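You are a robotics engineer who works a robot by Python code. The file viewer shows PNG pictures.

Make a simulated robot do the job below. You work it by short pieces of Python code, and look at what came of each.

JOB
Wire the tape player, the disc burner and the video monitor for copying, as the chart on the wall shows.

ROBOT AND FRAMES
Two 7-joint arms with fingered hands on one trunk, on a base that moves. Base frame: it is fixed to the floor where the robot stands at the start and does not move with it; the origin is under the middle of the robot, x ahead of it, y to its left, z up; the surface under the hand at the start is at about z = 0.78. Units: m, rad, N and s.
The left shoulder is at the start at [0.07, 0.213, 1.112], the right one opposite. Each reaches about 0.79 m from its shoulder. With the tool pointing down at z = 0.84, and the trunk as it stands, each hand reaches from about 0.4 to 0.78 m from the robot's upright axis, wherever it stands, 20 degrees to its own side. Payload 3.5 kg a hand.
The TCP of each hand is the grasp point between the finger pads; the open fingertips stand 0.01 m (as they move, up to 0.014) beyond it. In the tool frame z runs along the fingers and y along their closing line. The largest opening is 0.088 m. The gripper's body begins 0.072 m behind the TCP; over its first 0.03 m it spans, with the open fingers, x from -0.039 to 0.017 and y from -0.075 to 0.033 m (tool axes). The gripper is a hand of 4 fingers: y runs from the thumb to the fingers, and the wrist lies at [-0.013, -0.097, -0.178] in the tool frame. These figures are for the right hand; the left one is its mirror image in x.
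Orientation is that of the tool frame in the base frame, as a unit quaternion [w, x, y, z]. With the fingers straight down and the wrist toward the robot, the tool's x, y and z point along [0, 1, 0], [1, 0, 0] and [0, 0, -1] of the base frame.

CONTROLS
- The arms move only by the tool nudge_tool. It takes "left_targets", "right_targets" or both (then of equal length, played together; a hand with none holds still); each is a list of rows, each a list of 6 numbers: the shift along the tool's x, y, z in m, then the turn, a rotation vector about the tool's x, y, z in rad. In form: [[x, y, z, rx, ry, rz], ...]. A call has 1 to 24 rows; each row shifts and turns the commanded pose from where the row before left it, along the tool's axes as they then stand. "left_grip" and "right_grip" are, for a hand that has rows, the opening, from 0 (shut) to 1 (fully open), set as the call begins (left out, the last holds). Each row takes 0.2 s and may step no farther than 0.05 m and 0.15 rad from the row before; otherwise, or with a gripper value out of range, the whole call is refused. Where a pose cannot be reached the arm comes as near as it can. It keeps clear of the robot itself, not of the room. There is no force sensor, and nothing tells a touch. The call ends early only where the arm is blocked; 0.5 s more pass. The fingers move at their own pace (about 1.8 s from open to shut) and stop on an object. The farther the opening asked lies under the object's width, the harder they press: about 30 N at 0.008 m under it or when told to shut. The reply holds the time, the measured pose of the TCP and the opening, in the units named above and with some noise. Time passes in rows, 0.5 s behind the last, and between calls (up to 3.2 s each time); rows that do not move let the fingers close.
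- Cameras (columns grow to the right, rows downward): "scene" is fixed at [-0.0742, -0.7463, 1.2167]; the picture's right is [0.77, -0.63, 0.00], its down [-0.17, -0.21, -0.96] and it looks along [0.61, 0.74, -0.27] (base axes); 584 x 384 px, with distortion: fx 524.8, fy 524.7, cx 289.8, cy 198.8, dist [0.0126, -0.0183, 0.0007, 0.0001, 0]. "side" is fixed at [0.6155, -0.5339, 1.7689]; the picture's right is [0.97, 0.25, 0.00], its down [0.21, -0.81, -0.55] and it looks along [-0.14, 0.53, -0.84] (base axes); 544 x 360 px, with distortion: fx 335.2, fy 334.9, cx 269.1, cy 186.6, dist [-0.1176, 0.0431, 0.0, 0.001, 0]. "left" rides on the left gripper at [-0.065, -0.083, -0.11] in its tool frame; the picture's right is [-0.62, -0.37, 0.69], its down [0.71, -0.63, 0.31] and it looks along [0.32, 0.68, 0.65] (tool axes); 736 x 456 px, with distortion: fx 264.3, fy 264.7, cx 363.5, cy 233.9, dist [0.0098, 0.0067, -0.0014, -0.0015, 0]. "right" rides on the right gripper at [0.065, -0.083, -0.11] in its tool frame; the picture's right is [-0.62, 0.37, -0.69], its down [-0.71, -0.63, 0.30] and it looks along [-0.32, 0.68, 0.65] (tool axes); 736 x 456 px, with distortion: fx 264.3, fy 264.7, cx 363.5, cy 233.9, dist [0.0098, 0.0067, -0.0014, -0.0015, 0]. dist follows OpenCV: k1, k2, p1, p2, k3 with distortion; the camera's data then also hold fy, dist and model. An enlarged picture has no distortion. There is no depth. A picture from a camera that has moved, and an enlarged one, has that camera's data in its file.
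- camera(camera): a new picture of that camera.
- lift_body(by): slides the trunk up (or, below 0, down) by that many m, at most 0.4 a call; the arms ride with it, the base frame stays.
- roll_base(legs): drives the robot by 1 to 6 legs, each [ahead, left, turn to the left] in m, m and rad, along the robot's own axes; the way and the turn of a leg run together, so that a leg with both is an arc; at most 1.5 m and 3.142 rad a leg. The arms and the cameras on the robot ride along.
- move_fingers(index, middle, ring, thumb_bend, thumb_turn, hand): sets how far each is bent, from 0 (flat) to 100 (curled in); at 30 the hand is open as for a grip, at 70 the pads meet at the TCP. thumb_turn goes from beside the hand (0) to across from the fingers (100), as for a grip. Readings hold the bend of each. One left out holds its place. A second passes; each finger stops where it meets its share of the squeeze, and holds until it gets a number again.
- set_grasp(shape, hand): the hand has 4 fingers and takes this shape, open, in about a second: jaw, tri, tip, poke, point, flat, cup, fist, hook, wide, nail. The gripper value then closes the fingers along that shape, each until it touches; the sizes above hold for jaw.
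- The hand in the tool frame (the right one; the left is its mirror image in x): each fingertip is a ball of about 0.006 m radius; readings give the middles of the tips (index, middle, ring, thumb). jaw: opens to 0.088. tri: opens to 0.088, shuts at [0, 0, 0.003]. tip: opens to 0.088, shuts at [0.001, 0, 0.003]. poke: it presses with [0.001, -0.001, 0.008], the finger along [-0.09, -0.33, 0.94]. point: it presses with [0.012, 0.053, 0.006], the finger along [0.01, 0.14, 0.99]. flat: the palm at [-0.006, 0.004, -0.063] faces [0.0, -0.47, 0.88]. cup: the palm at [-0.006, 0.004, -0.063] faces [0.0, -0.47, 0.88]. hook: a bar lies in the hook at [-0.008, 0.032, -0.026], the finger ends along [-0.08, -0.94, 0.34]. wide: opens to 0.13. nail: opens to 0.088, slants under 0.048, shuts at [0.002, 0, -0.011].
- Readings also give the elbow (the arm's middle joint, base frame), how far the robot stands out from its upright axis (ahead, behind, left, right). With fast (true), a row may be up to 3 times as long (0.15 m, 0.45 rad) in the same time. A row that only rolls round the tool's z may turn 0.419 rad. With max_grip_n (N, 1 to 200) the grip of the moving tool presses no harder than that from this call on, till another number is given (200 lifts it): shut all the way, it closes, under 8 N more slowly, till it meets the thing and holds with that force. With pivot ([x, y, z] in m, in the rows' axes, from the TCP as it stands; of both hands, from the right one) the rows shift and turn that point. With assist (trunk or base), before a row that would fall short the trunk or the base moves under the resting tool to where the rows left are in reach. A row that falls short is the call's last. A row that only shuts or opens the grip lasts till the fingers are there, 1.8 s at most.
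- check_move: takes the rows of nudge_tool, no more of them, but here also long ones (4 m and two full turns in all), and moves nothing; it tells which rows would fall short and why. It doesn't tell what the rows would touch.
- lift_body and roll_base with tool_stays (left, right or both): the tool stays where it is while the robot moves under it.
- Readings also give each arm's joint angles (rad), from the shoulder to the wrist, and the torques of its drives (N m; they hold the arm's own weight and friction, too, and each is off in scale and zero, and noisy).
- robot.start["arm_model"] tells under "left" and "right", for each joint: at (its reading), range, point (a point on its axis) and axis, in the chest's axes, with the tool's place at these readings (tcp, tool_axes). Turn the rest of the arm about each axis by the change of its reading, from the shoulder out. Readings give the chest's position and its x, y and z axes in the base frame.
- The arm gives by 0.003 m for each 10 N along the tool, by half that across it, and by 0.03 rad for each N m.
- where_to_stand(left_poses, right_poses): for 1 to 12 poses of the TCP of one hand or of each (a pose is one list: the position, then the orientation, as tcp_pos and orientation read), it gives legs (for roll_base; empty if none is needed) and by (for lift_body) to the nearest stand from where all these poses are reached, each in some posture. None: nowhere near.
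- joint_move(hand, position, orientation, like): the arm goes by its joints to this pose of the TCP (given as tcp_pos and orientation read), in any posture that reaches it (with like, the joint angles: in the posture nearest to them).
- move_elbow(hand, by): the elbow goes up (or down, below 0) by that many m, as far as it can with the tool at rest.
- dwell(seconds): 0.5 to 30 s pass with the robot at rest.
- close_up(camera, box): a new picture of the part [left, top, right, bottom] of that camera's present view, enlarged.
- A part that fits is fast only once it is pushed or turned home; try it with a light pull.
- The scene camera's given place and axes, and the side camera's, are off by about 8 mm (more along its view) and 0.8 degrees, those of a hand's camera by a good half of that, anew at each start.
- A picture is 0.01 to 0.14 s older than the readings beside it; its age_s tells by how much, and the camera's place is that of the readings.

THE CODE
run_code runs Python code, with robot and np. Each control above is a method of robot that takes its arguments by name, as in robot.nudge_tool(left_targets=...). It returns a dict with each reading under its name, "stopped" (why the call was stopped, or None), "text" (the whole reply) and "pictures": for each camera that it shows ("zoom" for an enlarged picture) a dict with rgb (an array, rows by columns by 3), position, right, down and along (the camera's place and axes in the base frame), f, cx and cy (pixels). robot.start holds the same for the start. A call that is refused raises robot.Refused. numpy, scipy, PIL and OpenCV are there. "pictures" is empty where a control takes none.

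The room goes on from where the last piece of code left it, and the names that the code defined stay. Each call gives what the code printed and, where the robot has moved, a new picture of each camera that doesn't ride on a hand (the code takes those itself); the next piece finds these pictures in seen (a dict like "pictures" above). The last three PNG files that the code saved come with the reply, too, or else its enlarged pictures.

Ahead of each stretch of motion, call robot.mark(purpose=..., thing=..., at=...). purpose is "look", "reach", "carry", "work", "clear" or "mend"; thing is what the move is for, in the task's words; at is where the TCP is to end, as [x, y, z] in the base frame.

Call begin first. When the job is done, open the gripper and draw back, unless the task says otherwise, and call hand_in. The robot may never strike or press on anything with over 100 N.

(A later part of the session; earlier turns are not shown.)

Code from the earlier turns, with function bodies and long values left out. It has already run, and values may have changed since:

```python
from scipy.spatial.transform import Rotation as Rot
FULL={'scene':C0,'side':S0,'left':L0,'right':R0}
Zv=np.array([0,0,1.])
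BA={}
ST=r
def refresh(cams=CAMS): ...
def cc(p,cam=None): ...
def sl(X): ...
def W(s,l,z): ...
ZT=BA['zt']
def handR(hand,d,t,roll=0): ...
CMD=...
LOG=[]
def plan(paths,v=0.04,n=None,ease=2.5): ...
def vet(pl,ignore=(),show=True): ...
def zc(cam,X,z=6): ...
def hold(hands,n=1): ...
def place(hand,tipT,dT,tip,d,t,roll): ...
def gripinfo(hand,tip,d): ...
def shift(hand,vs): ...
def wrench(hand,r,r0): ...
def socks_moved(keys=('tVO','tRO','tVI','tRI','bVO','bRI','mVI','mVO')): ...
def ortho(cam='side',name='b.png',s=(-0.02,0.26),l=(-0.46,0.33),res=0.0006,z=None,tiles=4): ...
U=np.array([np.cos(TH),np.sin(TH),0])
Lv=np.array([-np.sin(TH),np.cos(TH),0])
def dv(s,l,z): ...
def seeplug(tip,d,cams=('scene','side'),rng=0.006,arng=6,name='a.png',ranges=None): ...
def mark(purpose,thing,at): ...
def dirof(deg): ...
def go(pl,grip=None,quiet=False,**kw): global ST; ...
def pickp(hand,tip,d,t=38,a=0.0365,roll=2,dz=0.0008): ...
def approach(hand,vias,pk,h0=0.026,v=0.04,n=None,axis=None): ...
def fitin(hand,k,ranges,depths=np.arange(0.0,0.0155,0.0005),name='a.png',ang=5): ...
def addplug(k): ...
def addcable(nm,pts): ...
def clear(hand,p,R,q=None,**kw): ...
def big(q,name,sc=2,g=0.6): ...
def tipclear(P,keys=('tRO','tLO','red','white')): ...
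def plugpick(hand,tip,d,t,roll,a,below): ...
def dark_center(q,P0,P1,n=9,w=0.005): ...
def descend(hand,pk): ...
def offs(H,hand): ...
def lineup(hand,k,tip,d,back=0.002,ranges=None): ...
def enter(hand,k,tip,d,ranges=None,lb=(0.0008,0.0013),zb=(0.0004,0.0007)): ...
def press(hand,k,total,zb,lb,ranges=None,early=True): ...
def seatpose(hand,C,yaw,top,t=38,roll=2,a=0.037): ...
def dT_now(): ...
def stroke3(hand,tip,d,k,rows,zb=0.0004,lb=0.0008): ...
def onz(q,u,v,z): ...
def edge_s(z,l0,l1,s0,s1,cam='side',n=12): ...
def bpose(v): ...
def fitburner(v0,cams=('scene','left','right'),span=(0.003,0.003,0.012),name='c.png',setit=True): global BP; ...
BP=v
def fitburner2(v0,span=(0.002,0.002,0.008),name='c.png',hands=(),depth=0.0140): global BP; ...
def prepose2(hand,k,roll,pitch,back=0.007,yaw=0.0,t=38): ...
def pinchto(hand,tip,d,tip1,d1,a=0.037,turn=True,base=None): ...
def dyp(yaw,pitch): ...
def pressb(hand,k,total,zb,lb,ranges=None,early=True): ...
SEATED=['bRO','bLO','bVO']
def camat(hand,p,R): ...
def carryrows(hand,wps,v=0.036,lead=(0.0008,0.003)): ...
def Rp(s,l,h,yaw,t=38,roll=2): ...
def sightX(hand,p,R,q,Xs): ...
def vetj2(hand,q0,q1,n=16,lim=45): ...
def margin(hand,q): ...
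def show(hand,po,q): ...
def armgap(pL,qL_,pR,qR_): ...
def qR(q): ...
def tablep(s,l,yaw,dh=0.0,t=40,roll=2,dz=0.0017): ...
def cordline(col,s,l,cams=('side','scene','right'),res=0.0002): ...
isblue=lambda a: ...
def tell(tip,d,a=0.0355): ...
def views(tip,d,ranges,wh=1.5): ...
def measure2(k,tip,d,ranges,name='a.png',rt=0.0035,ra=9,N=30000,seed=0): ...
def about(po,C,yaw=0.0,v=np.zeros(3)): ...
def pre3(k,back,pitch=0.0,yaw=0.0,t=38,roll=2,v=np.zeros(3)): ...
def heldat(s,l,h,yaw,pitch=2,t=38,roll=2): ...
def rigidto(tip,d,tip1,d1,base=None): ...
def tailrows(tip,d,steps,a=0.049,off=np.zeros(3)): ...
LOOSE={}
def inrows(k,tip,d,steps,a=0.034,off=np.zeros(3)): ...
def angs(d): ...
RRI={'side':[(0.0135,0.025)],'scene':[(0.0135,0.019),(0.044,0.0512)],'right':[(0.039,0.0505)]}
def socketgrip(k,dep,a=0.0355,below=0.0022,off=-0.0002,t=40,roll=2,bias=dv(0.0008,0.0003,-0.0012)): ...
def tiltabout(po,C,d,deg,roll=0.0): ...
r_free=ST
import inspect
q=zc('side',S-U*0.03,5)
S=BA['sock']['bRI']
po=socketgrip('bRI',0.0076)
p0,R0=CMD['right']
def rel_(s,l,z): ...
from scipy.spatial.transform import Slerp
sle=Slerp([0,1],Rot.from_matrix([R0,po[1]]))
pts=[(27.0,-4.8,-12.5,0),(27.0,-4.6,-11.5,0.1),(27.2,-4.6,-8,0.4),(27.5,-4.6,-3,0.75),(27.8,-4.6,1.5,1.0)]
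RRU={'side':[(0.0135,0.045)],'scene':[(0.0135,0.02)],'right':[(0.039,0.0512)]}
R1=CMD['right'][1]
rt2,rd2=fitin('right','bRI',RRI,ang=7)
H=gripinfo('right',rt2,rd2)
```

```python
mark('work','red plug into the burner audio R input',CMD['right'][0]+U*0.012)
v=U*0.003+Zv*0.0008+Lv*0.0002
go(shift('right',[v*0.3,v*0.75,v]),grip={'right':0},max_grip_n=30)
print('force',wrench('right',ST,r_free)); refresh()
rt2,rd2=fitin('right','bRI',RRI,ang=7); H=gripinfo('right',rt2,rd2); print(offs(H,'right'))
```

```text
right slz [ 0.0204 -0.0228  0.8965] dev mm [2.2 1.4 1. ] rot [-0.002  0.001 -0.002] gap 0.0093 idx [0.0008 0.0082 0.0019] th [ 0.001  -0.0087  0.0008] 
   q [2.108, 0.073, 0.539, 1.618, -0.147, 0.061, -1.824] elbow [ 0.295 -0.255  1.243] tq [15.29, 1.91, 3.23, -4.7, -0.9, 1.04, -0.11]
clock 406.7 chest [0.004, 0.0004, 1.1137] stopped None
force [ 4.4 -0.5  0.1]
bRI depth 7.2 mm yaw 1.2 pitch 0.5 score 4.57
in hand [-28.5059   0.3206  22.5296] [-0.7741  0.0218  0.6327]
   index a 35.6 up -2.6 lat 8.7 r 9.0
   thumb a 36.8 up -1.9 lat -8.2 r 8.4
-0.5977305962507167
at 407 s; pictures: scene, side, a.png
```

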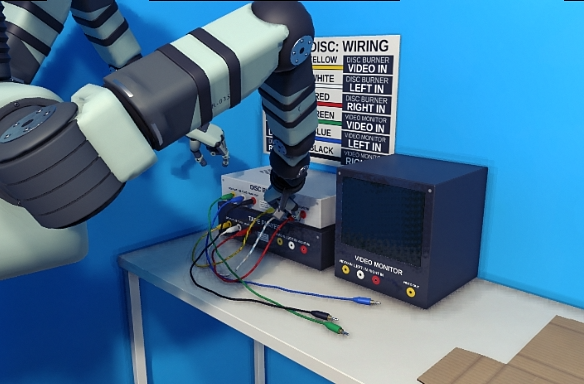

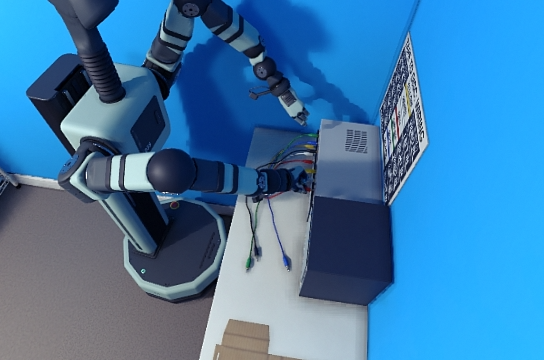

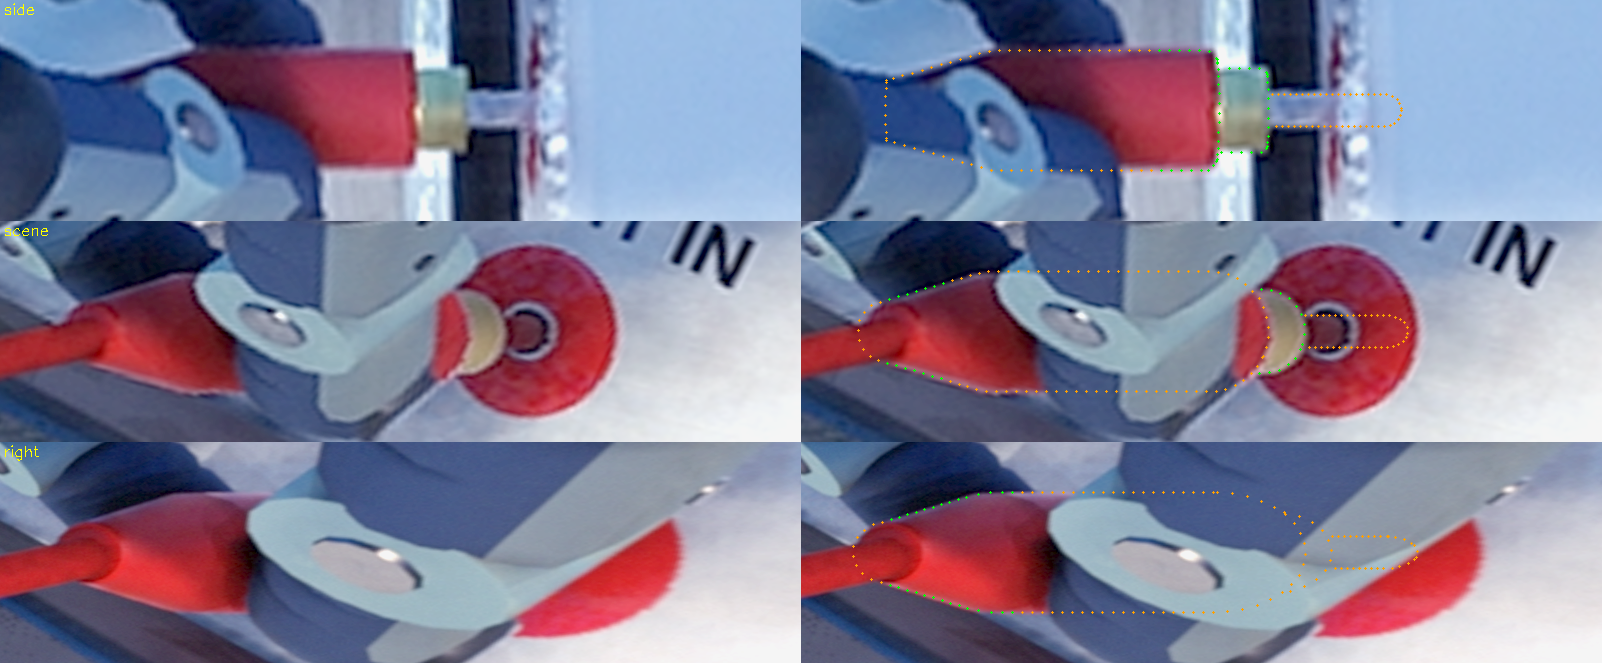

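```python
rt2,rd2=pressb('right','bRI',0.0048,-0.0002,-0.0003,RRI)
```

```text
right slz [ 0.0189 -0.0219  0.8942] dev mm [ 5.5  2.7 -1.1] rot [-0.003  0.003  0.   ] gap 0.0093 idx [0.0008 0.0082 0.0019] th [ 0.0023 -0.0091  0.0007] 
   q [2.101, 0.072, 0.538, 1.6, -0.15, 0.045, -1.822] elbow [ 0.293 -0.258  1.242] tq [15.89, 2.58, 2.69, -7.43, -0.61, 1.72, -0.25]
clock 407.6 chest [0.0018, 0.0006, 1.1123] stopped None
force [ 9.6 -0.5  1. ]
burner ds -6.60 dl -1.13 mm turn 0.13 deg
bRI depth 8.4 mm yaw 1.0 pitch 1.5 score 4.41
in hand [-28.1894   0.2095  21.9489] [-0.7859  0.0145  0.6182]
   index a 35.1 up -2.2 lat 8.5 r 8.8
   thumb a 37.2 up -2.2 lat -8.8 r 9.0
offset -0.2
at 408 s; pictures: scene, side, c.png, a.png
```

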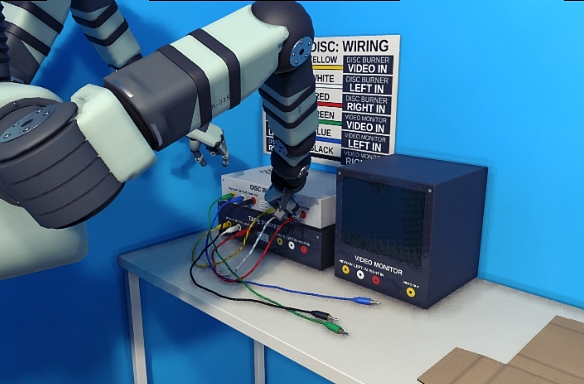

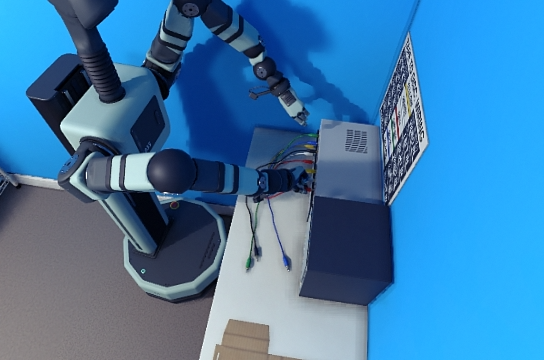

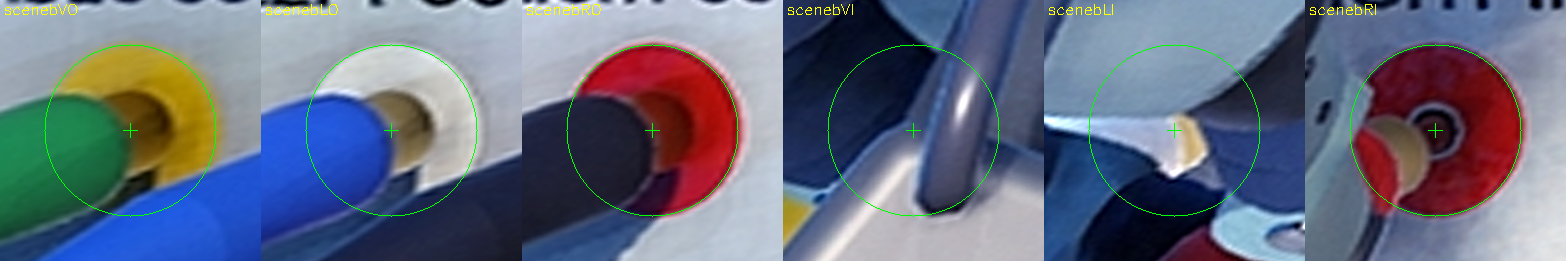

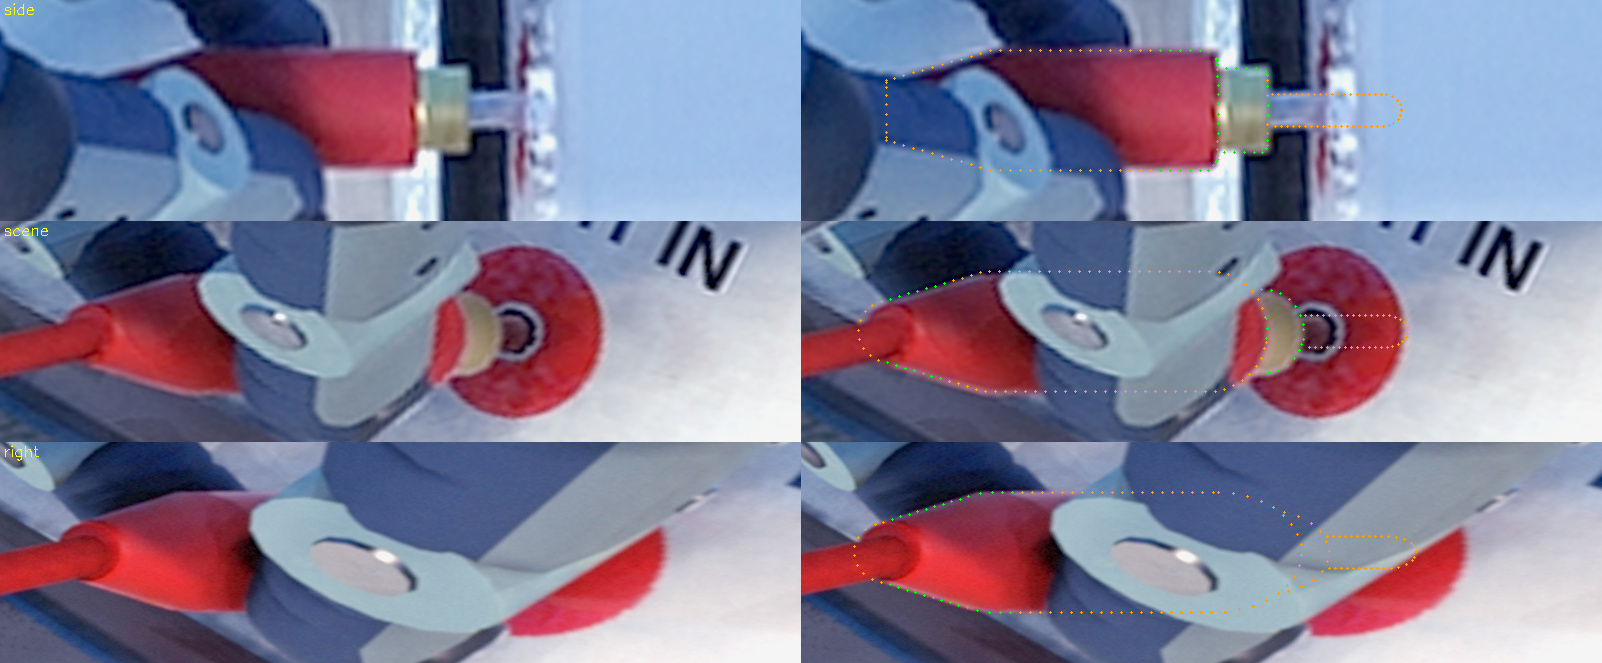

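```python
rt2,rd2=pressb('right','bRI',0.0066,0.0006,-0.0001,RRI)
```

```text
right slz [ 0.0131 -0.0212  0.8947] dev mm [ 6.3  3.4 -1.2] rot [-0.005  0.007  0.004] gap 0.0094 idx [0.0008 0.0082 0.0019] th [ 0.0023 -0.0091  0.0007] 
   q [2.091, 0.065, 0.538, 1.566, -0.154, 0.021, -1.819] elbow [ 0.293 -0.252  1.238] tq [17.14, 2.86, 2.43, -7.44, -0.23, 2.18, -0.24]
clock 408.7 chest [0.0016, 0.0007, 1.1123] stopped None
force [10.7  1.   0.2]
burner ds -6.66 dl -1.13 mm turn 0.17 deg
bRI depth 13.6 mm yaw 0.0 pitch 1.8 score 4.59
in hand [-27.7524  -0.9985  20.808 ] [-0.7911 -0.0062  0.6116]
   index a 34.2 up -2.5 lat 9.0 r 9.3
   thumb a 36.0 up -2.5 lat -8.3 r 8.7
offset -0.5
at 409 s; pictures: scene, side, c.png, a.png
```

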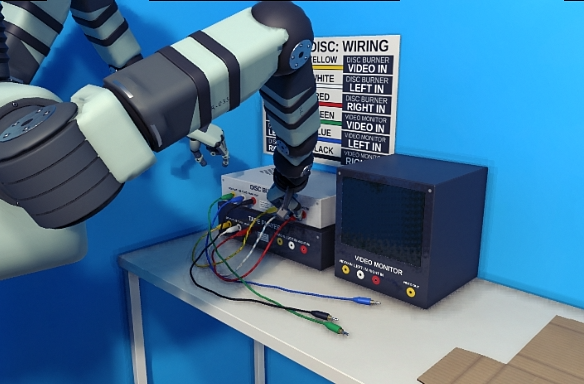

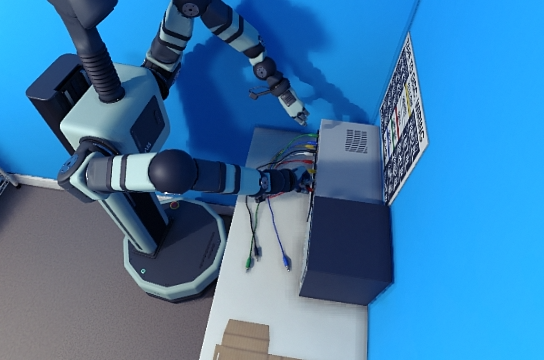

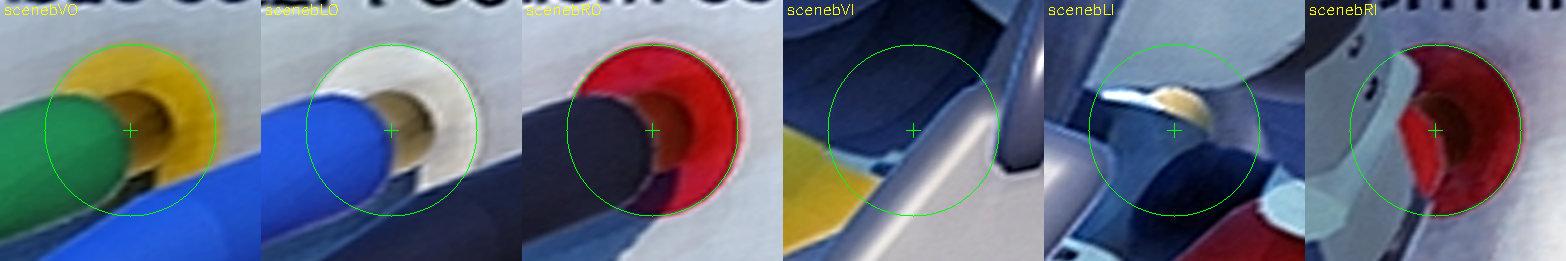

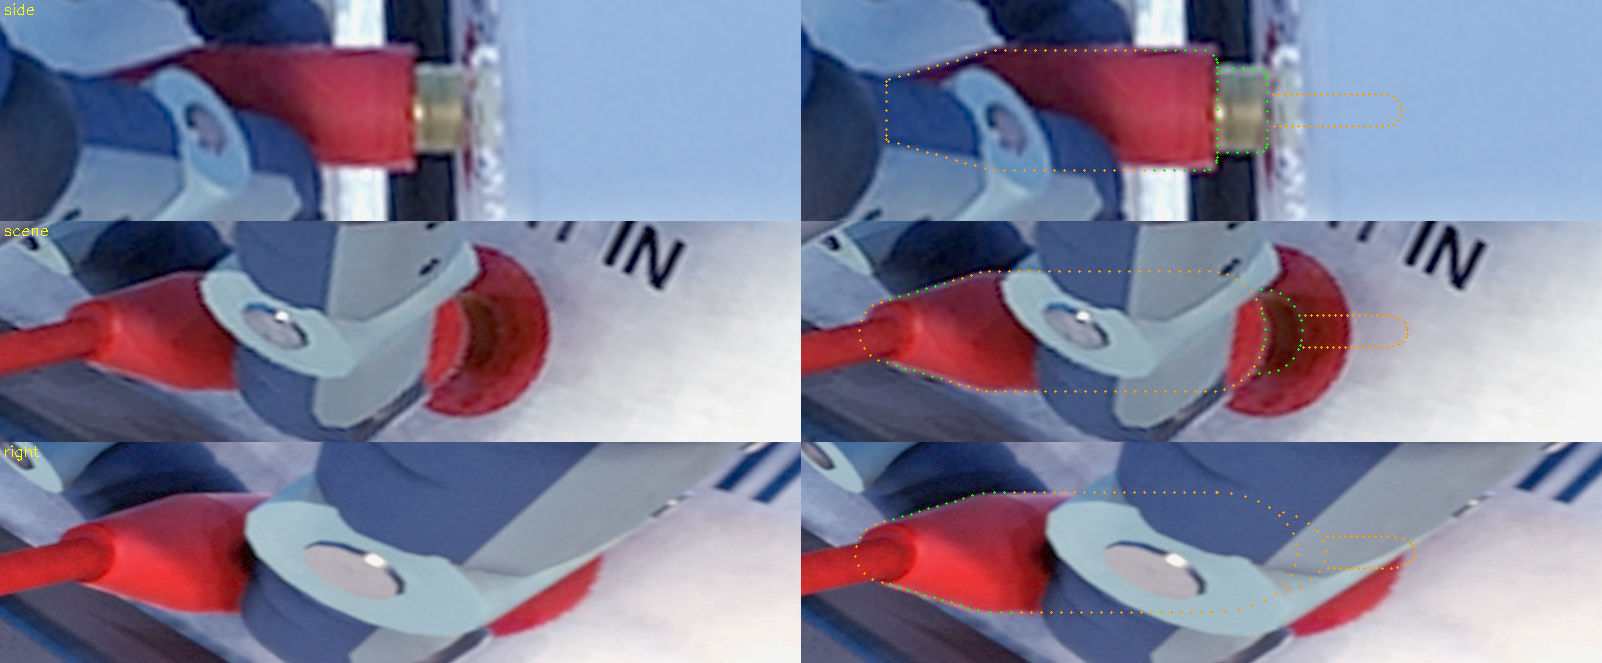

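```python
mark('work','red plug in the burner audio R input: press home, light pull',CMD['right'][0]-U*0.0098)
v1=U*0.0016+Zv*0.0006; v2=-U*0.0096+Lv*0.002+Zv*0.0
go(shift('right',[v1,v1,v1+(v2-v1)*0.45,v1+(v2-v1)*0.85,v2]))
print('force',wrench('right',ST,r_free)); refresh(); fitburner2(BP,span=(0.003,0.003,0.012))
rt2,rd2=fitin('right','bRI',RRI,ang=6); H=gripinfo('right',rt2,rd2); print(offs(H,'right'))
```

```text
right slz [ 0.0141 -0.0215  0.8956] dev mm [-2.3  1.2 -0.3] rot [-0.001 -0.001 -0.005] gap 0.0088 idx [0.0008 0.0082 0.0019] th [ 0.0007 -0.009   0.0003] 
   q [2.105, 0.068, 0.536, 1.599, -0.15, 0.054, -1.819] elbow [ 0.294 -0.253  1.24 ] tq [14.56, 0.96, 3.46, -2.58, -1.01, 0.09, 0.0]
clock 409.8 chest [0.0035, -0.0003, 1.1116] stopped None
force [-1.7  0.4 -0.6]
burner ds -6.66 dl -1.19 mm turn 0.17 deg
bRI depth 13.7 mm yaw 0.2 pitch -0.2 score 4.62
in hand [-28.5204  -0.0682  23.3936] [-0.7633  0.0071  0.6461]
   index a 36.2 up -2.5 lat 8.5 r 8.9
   thumb a 37.3 up -1.3 lat -8.7 r 8.8
-0.5706152939042829
at 410 s; pictures: scene, side, c.png, a.png
```

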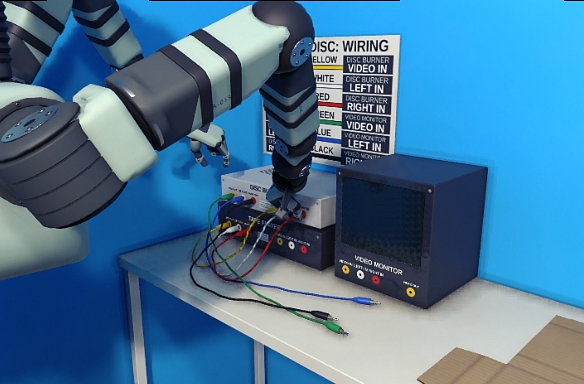

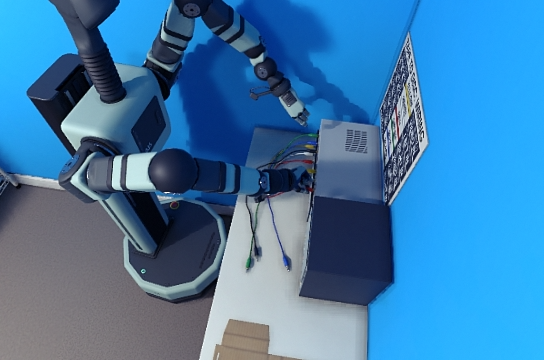

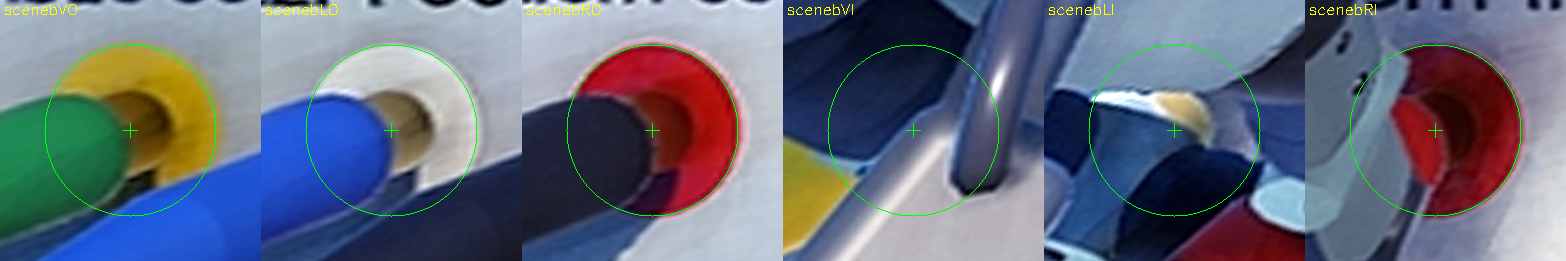

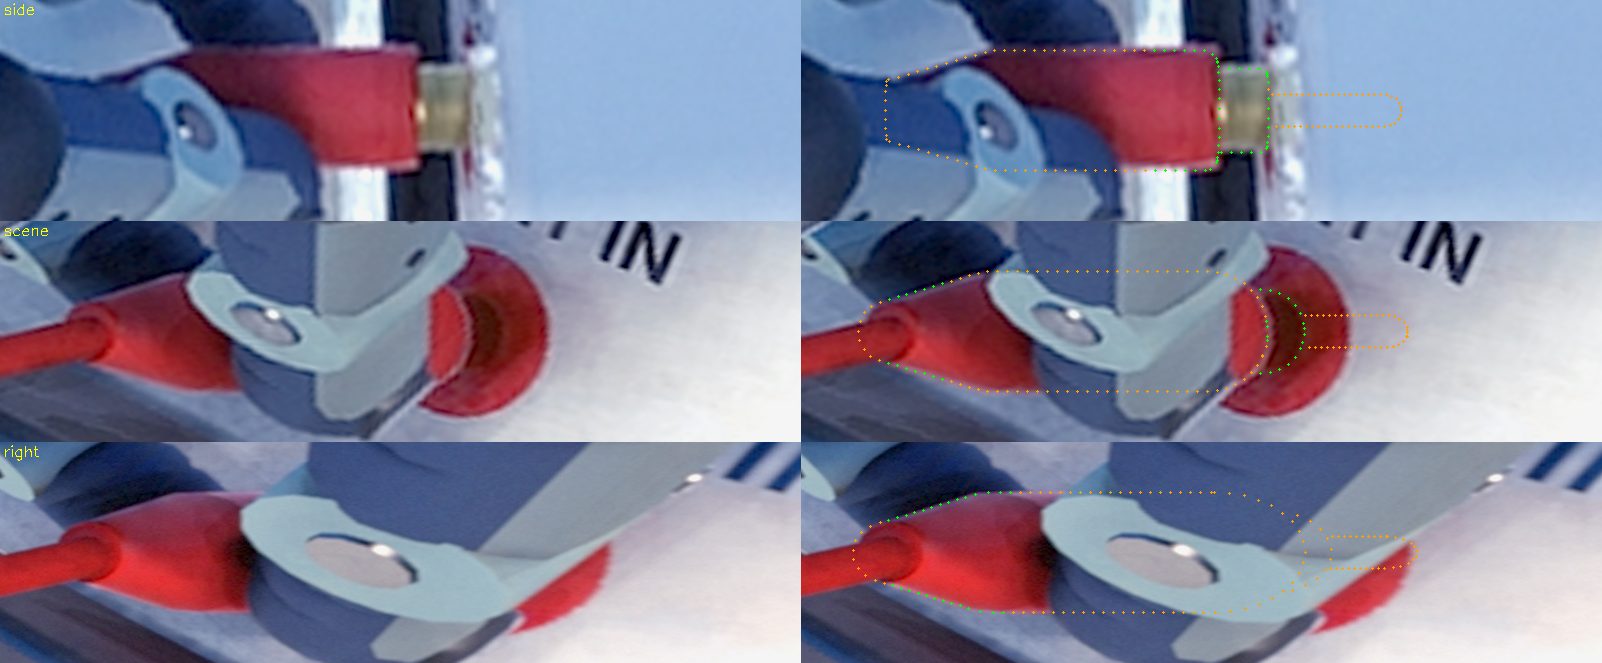

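```python
SEATED.append('bRI')
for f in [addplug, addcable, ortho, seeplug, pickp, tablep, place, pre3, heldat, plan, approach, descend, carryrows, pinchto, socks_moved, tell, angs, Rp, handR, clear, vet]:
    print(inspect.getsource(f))
print({k:(sl(v[0]),np.degrees(np.arctan2(v[1]@Lv,v[1]@U))) for k,v in LOOSE.items()})
ortho('side','a.png',s=(-0.02,0.25),l=(-0.36,0.02),res=0.0003)
```

```text
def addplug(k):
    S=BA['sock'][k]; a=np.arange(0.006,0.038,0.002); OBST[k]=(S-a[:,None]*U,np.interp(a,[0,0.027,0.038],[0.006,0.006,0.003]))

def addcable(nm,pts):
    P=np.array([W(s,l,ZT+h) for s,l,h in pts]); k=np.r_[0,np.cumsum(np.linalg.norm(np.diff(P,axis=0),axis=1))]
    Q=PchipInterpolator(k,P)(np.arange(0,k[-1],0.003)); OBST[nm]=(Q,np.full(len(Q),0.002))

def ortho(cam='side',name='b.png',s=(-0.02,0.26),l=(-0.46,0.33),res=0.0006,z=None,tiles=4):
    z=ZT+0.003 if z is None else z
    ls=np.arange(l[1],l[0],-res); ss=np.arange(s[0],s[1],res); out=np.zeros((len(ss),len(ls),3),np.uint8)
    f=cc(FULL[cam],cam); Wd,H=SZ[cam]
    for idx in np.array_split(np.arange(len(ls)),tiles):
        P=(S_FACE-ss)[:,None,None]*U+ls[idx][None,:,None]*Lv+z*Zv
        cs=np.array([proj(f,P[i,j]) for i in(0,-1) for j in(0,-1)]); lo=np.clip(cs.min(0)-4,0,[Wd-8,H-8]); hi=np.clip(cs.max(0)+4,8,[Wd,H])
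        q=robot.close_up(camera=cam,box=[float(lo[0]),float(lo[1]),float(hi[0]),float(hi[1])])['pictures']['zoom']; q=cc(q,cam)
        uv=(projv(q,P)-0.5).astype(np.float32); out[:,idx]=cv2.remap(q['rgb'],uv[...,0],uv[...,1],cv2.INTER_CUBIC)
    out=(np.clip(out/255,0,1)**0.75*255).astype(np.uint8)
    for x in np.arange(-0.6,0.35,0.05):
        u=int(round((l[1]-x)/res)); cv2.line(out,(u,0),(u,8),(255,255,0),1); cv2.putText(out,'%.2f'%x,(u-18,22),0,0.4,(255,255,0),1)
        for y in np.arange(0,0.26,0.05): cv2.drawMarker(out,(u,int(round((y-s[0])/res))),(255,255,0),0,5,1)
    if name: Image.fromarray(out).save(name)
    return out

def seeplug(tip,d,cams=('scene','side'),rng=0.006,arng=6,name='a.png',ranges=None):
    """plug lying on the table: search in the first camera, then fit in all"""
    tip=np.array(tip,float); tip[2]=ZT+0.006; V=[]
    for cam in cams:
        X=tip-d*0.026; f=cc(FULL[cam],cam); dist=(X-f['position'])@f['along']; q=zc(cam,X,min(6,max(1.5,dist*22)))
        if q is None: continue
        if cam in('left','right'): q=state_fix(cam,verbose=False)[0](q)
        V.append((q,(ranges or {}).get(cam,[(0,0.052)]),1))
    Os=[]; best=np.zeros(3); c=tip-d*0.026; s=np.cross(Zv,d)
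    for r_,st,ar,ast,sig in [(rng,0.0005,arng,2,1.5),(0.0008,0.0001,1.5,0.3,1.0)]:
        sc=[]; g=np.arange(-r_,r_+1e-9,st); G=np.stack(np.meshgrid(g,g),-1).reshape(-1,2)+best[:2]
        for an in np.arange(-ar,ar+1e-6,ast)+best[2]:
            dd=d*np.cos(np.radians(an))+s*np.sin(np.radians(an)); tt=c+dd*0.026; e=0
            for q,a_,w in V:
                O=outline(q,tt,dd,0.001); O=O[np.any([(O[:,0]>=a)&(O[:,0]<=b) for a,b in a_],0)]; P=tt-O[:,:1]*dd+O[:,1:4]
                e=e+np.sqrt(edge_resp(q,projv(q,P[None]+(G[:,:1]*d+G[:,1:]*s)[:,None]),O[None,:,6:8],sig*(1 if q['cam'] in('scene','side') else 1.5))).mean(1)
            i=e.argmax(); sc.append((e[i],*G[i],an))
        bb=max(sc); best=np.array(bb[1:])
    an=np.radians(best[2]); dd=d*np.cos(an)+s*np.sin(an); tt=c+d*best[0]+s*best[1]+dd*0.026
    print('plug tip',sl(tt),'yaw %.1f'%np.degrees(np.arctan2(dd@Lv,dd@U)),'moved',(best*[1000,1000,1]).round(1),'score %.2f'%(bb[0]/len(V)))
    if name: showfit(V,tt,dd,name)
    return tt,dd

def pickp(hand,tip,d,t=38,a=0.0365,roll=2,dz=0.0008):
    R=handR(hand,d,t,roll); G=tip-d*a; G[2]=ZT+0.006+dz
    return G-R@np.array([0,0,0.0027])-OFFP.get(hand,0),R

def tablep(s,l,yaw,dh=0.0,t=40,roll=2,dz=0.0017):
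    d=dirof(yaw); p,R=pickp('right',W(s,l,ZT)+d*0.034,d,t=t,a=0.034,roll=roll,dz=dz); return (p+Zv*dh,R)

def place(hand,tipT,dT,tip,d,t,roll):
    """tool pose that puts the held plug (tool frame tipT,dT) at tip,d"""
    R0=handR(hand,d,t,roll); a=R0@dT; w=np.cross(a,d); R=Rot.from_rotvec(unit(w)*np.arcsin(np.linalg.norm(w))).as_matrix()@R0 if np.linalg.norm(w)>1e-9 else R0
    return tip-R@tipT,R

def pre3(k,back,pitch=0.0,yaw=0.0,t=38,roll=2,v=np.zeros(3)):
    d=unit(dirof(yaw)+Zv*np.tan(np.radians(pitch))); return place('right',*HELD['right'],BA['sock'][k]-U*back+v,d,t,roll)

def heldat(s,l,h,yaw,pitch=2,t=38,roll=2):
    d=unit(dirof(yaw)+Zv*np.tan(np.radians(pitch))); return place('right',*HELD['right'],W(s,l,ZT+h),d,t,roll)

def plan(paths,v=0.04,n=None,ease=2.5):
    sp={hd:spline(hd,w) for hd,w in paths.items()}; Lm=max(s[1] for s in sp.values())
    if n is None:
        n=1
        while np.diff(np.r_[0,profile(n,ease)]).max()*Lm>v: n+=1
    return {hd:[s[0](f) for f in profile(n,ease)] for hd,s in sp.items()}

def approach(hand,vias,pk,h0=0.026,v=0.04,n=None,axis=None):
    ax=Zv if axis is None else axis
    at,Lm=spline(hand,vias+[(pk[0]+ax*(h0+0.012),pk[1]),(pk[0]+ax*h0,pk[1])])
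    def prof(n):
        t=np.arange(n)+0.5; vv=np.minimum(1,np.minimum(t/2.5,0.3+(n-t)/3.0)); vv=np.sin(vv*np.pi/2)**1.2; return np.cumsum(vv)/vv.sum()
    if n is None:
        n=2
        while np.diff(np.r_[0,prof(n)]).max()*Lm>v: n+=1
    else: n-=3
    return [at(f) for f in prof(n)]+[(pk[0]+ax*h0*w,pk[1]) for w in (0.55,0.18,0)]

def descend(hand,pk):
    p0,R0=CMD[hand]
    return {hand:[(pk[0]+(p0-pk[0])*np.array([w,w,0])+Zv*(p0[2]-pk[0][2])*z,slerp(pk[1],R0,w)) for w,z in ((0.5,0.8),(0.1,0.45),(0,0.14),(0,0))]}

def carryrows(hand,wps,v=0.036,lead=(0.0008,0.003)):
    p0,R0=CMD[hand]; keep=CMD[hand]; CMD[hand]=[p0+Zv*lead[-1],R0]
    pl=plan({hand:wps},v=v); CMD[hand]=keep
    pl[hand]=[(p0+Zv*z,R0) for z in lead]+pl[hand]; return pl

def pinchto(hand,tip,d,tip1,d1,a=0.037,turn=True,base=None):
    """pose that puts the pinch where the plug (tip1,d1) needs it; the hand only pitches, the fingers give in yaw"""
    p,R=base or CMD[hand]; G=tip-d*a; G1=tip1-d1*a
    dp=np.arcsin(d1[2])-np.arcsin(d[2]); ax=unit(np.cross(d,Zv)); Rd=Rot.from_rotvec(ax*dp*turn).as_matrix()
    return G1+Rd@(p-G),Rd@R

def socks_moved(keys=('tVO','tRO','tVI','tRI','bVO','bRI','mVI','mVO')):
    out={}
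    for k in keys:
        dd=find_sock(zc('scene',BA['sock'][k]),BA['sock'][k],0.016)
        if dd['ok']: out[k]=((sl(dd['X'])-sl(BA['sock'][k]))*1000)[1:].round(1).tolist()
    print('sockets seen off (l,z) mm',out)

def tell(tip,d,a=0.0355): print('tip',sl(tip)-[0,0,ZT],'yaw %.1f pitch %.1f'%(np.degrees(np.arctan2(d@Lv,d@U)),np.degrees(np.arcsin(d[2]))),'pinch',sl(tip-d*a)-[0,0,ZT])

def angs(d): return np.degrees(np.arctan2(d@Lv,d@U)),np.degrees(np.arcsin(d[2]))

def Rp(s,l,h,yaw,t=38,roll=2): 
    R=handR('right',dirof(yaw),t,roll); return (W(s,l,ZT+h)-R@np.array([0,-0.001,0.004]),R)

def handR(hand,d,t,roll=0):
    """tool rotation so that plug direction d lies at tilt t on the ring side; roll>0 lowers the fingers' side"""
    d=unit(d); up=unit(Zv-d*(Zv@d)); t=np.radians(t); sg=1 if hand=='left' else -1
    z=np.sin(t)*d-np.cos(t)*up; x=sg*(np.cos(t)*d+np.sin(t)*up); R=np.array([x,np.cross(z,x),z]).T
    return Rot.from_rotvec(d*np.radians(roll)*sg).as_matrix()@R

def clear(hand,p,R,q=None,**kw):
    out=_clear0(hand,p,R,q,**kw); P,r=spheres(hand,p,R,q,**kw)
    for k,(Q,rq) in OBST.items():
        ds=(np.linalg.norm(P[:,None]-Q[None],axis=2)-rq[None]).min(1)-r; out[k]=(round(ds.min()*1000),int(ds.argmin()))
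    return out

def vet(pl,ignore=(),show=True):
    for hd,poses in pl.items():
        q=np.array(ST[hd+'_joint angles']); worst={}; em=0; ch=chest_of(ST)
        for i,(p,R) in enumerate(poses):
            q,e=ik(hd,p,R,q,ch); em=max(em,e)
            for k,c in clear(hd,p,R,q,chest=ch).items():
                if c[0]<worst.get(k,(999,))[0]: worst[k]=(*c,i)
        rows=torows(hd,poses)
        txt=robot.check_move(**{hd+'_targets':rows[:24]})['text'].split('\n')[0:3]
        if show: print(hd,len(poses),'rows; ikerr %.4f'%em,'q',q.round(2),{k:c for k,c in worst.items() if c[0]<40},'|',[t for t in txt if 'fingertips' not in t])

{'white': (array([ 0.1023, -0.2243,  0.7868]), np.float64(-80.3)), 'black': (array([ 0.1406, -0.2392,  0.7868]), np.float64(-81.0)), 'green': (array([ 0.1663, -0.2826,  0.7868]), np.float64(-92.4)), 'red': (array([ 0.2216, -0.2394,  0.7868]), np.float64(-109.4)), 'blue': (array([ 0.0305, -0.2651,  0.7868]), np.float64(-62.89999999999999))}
at 410 s; pictures: a.png
```

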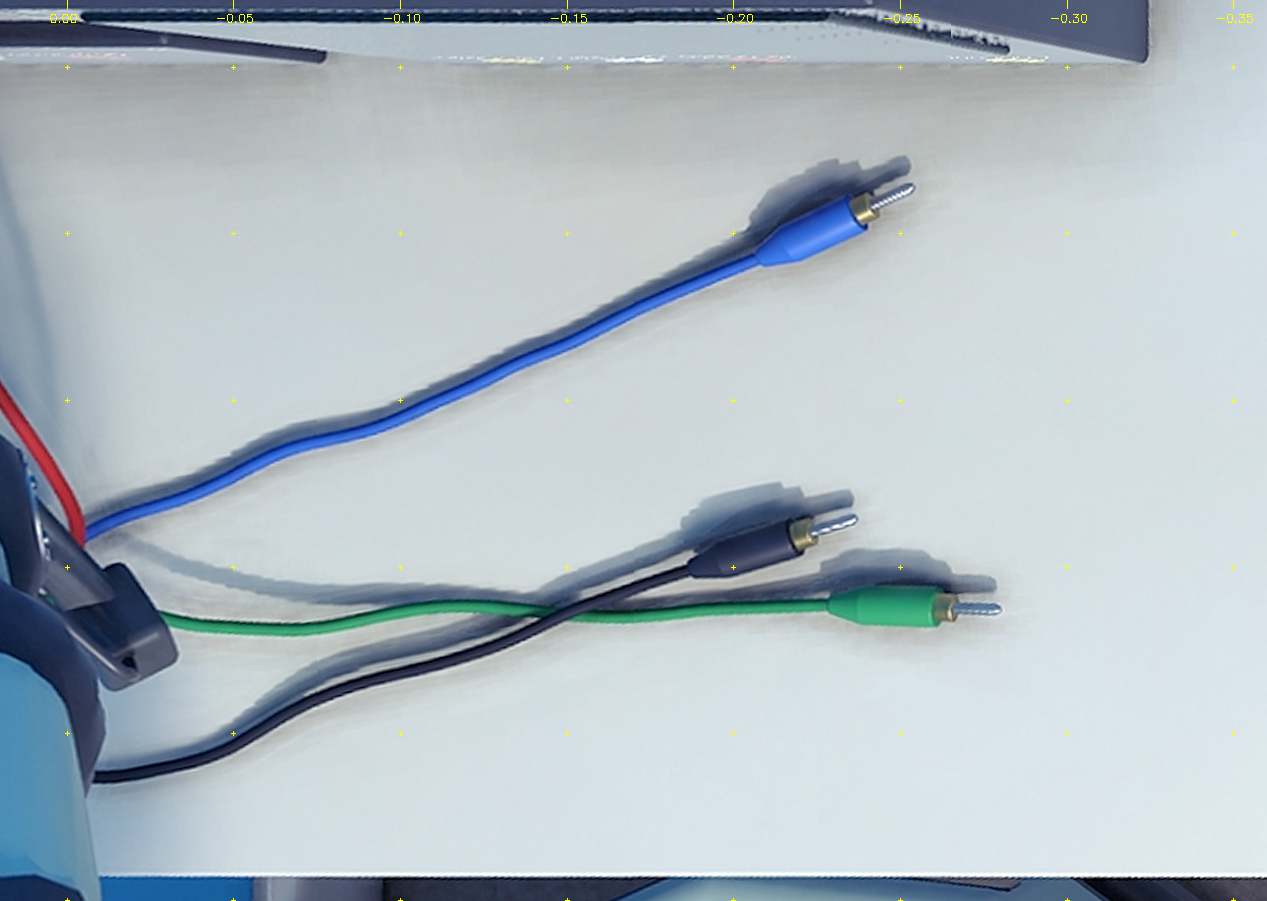

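```python
RA={'side':[(0,0.052)],'scene':[(0,0.052)]}
init={'blue':(0.036,-0.2545,-63),'black':(0.135,-0.2375,-73),'green':(0.1625,-0.2805,-92)}
L3={}
for i,(k,(s,l,y)) in enumerate(init.items()):
    t,d=seeplug(W(s,l,ZT),dirof(y),name=None); LOOSE[k]=(t,d)
    L3[k]=measure2(None,t,d,RA,name='abc'[i]+'.png',rt=0.002,ra=6,N=15000)
for k in ('white','red'): LOOSE.pop(k,None)
print(set((st.get('left_shape'),st.get('right_shape')) for c,st in LOG))
```

```text
plug tip [ 0.0363 -0.2553  0.7868] yaw -65.0 moved [ 0.6  0.3 -2. ] score 4.19
fit [('side', 363, 375, 0.19), ('scene', 371, 375, 0.1)] sd [0.04 0.04 0.04 0.04 0.04]
tip [ 0.0356 -0.2554  0.0056] yaw -64.6 pitch -0.1 pinch [ 0.0508 -0.2233  0.0056]
plug tip [ 0.1356 -0.238   0.7868] yaw -73.6 moved [ 0.3 -0.4 -0.6] score 3.53
fit [('side', 365, 376, 0.2), ('scene', 353, 377, 0.1)] sd [0.03 0.04 0.03 0.04 0.04]
tip [ 0.1353 -0.2382  0.0049] yaw -72.9 pitch -2.6 pinch [ 0.1457 -0.2043  0.0066]
plug tip [ 0.1627 -0.2817  0.7868] yaw -92.0 moved [ 1.2 -0.2  0. ] score 4.41
fit [('side', 365, 374, 0.15), ('scene', 376, 383, 0.09)] sd [0.02 0.04 0.03 0.03 0.04]
tip [ 0.1625 -0.2815  0.0059] yaw -92.0 pitch 0.3 pinch [ 0.1612 -0.246   0.0057]
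{('tip', 'tip')}
at 410 s; pictures: a.png, b.png, c.png
```

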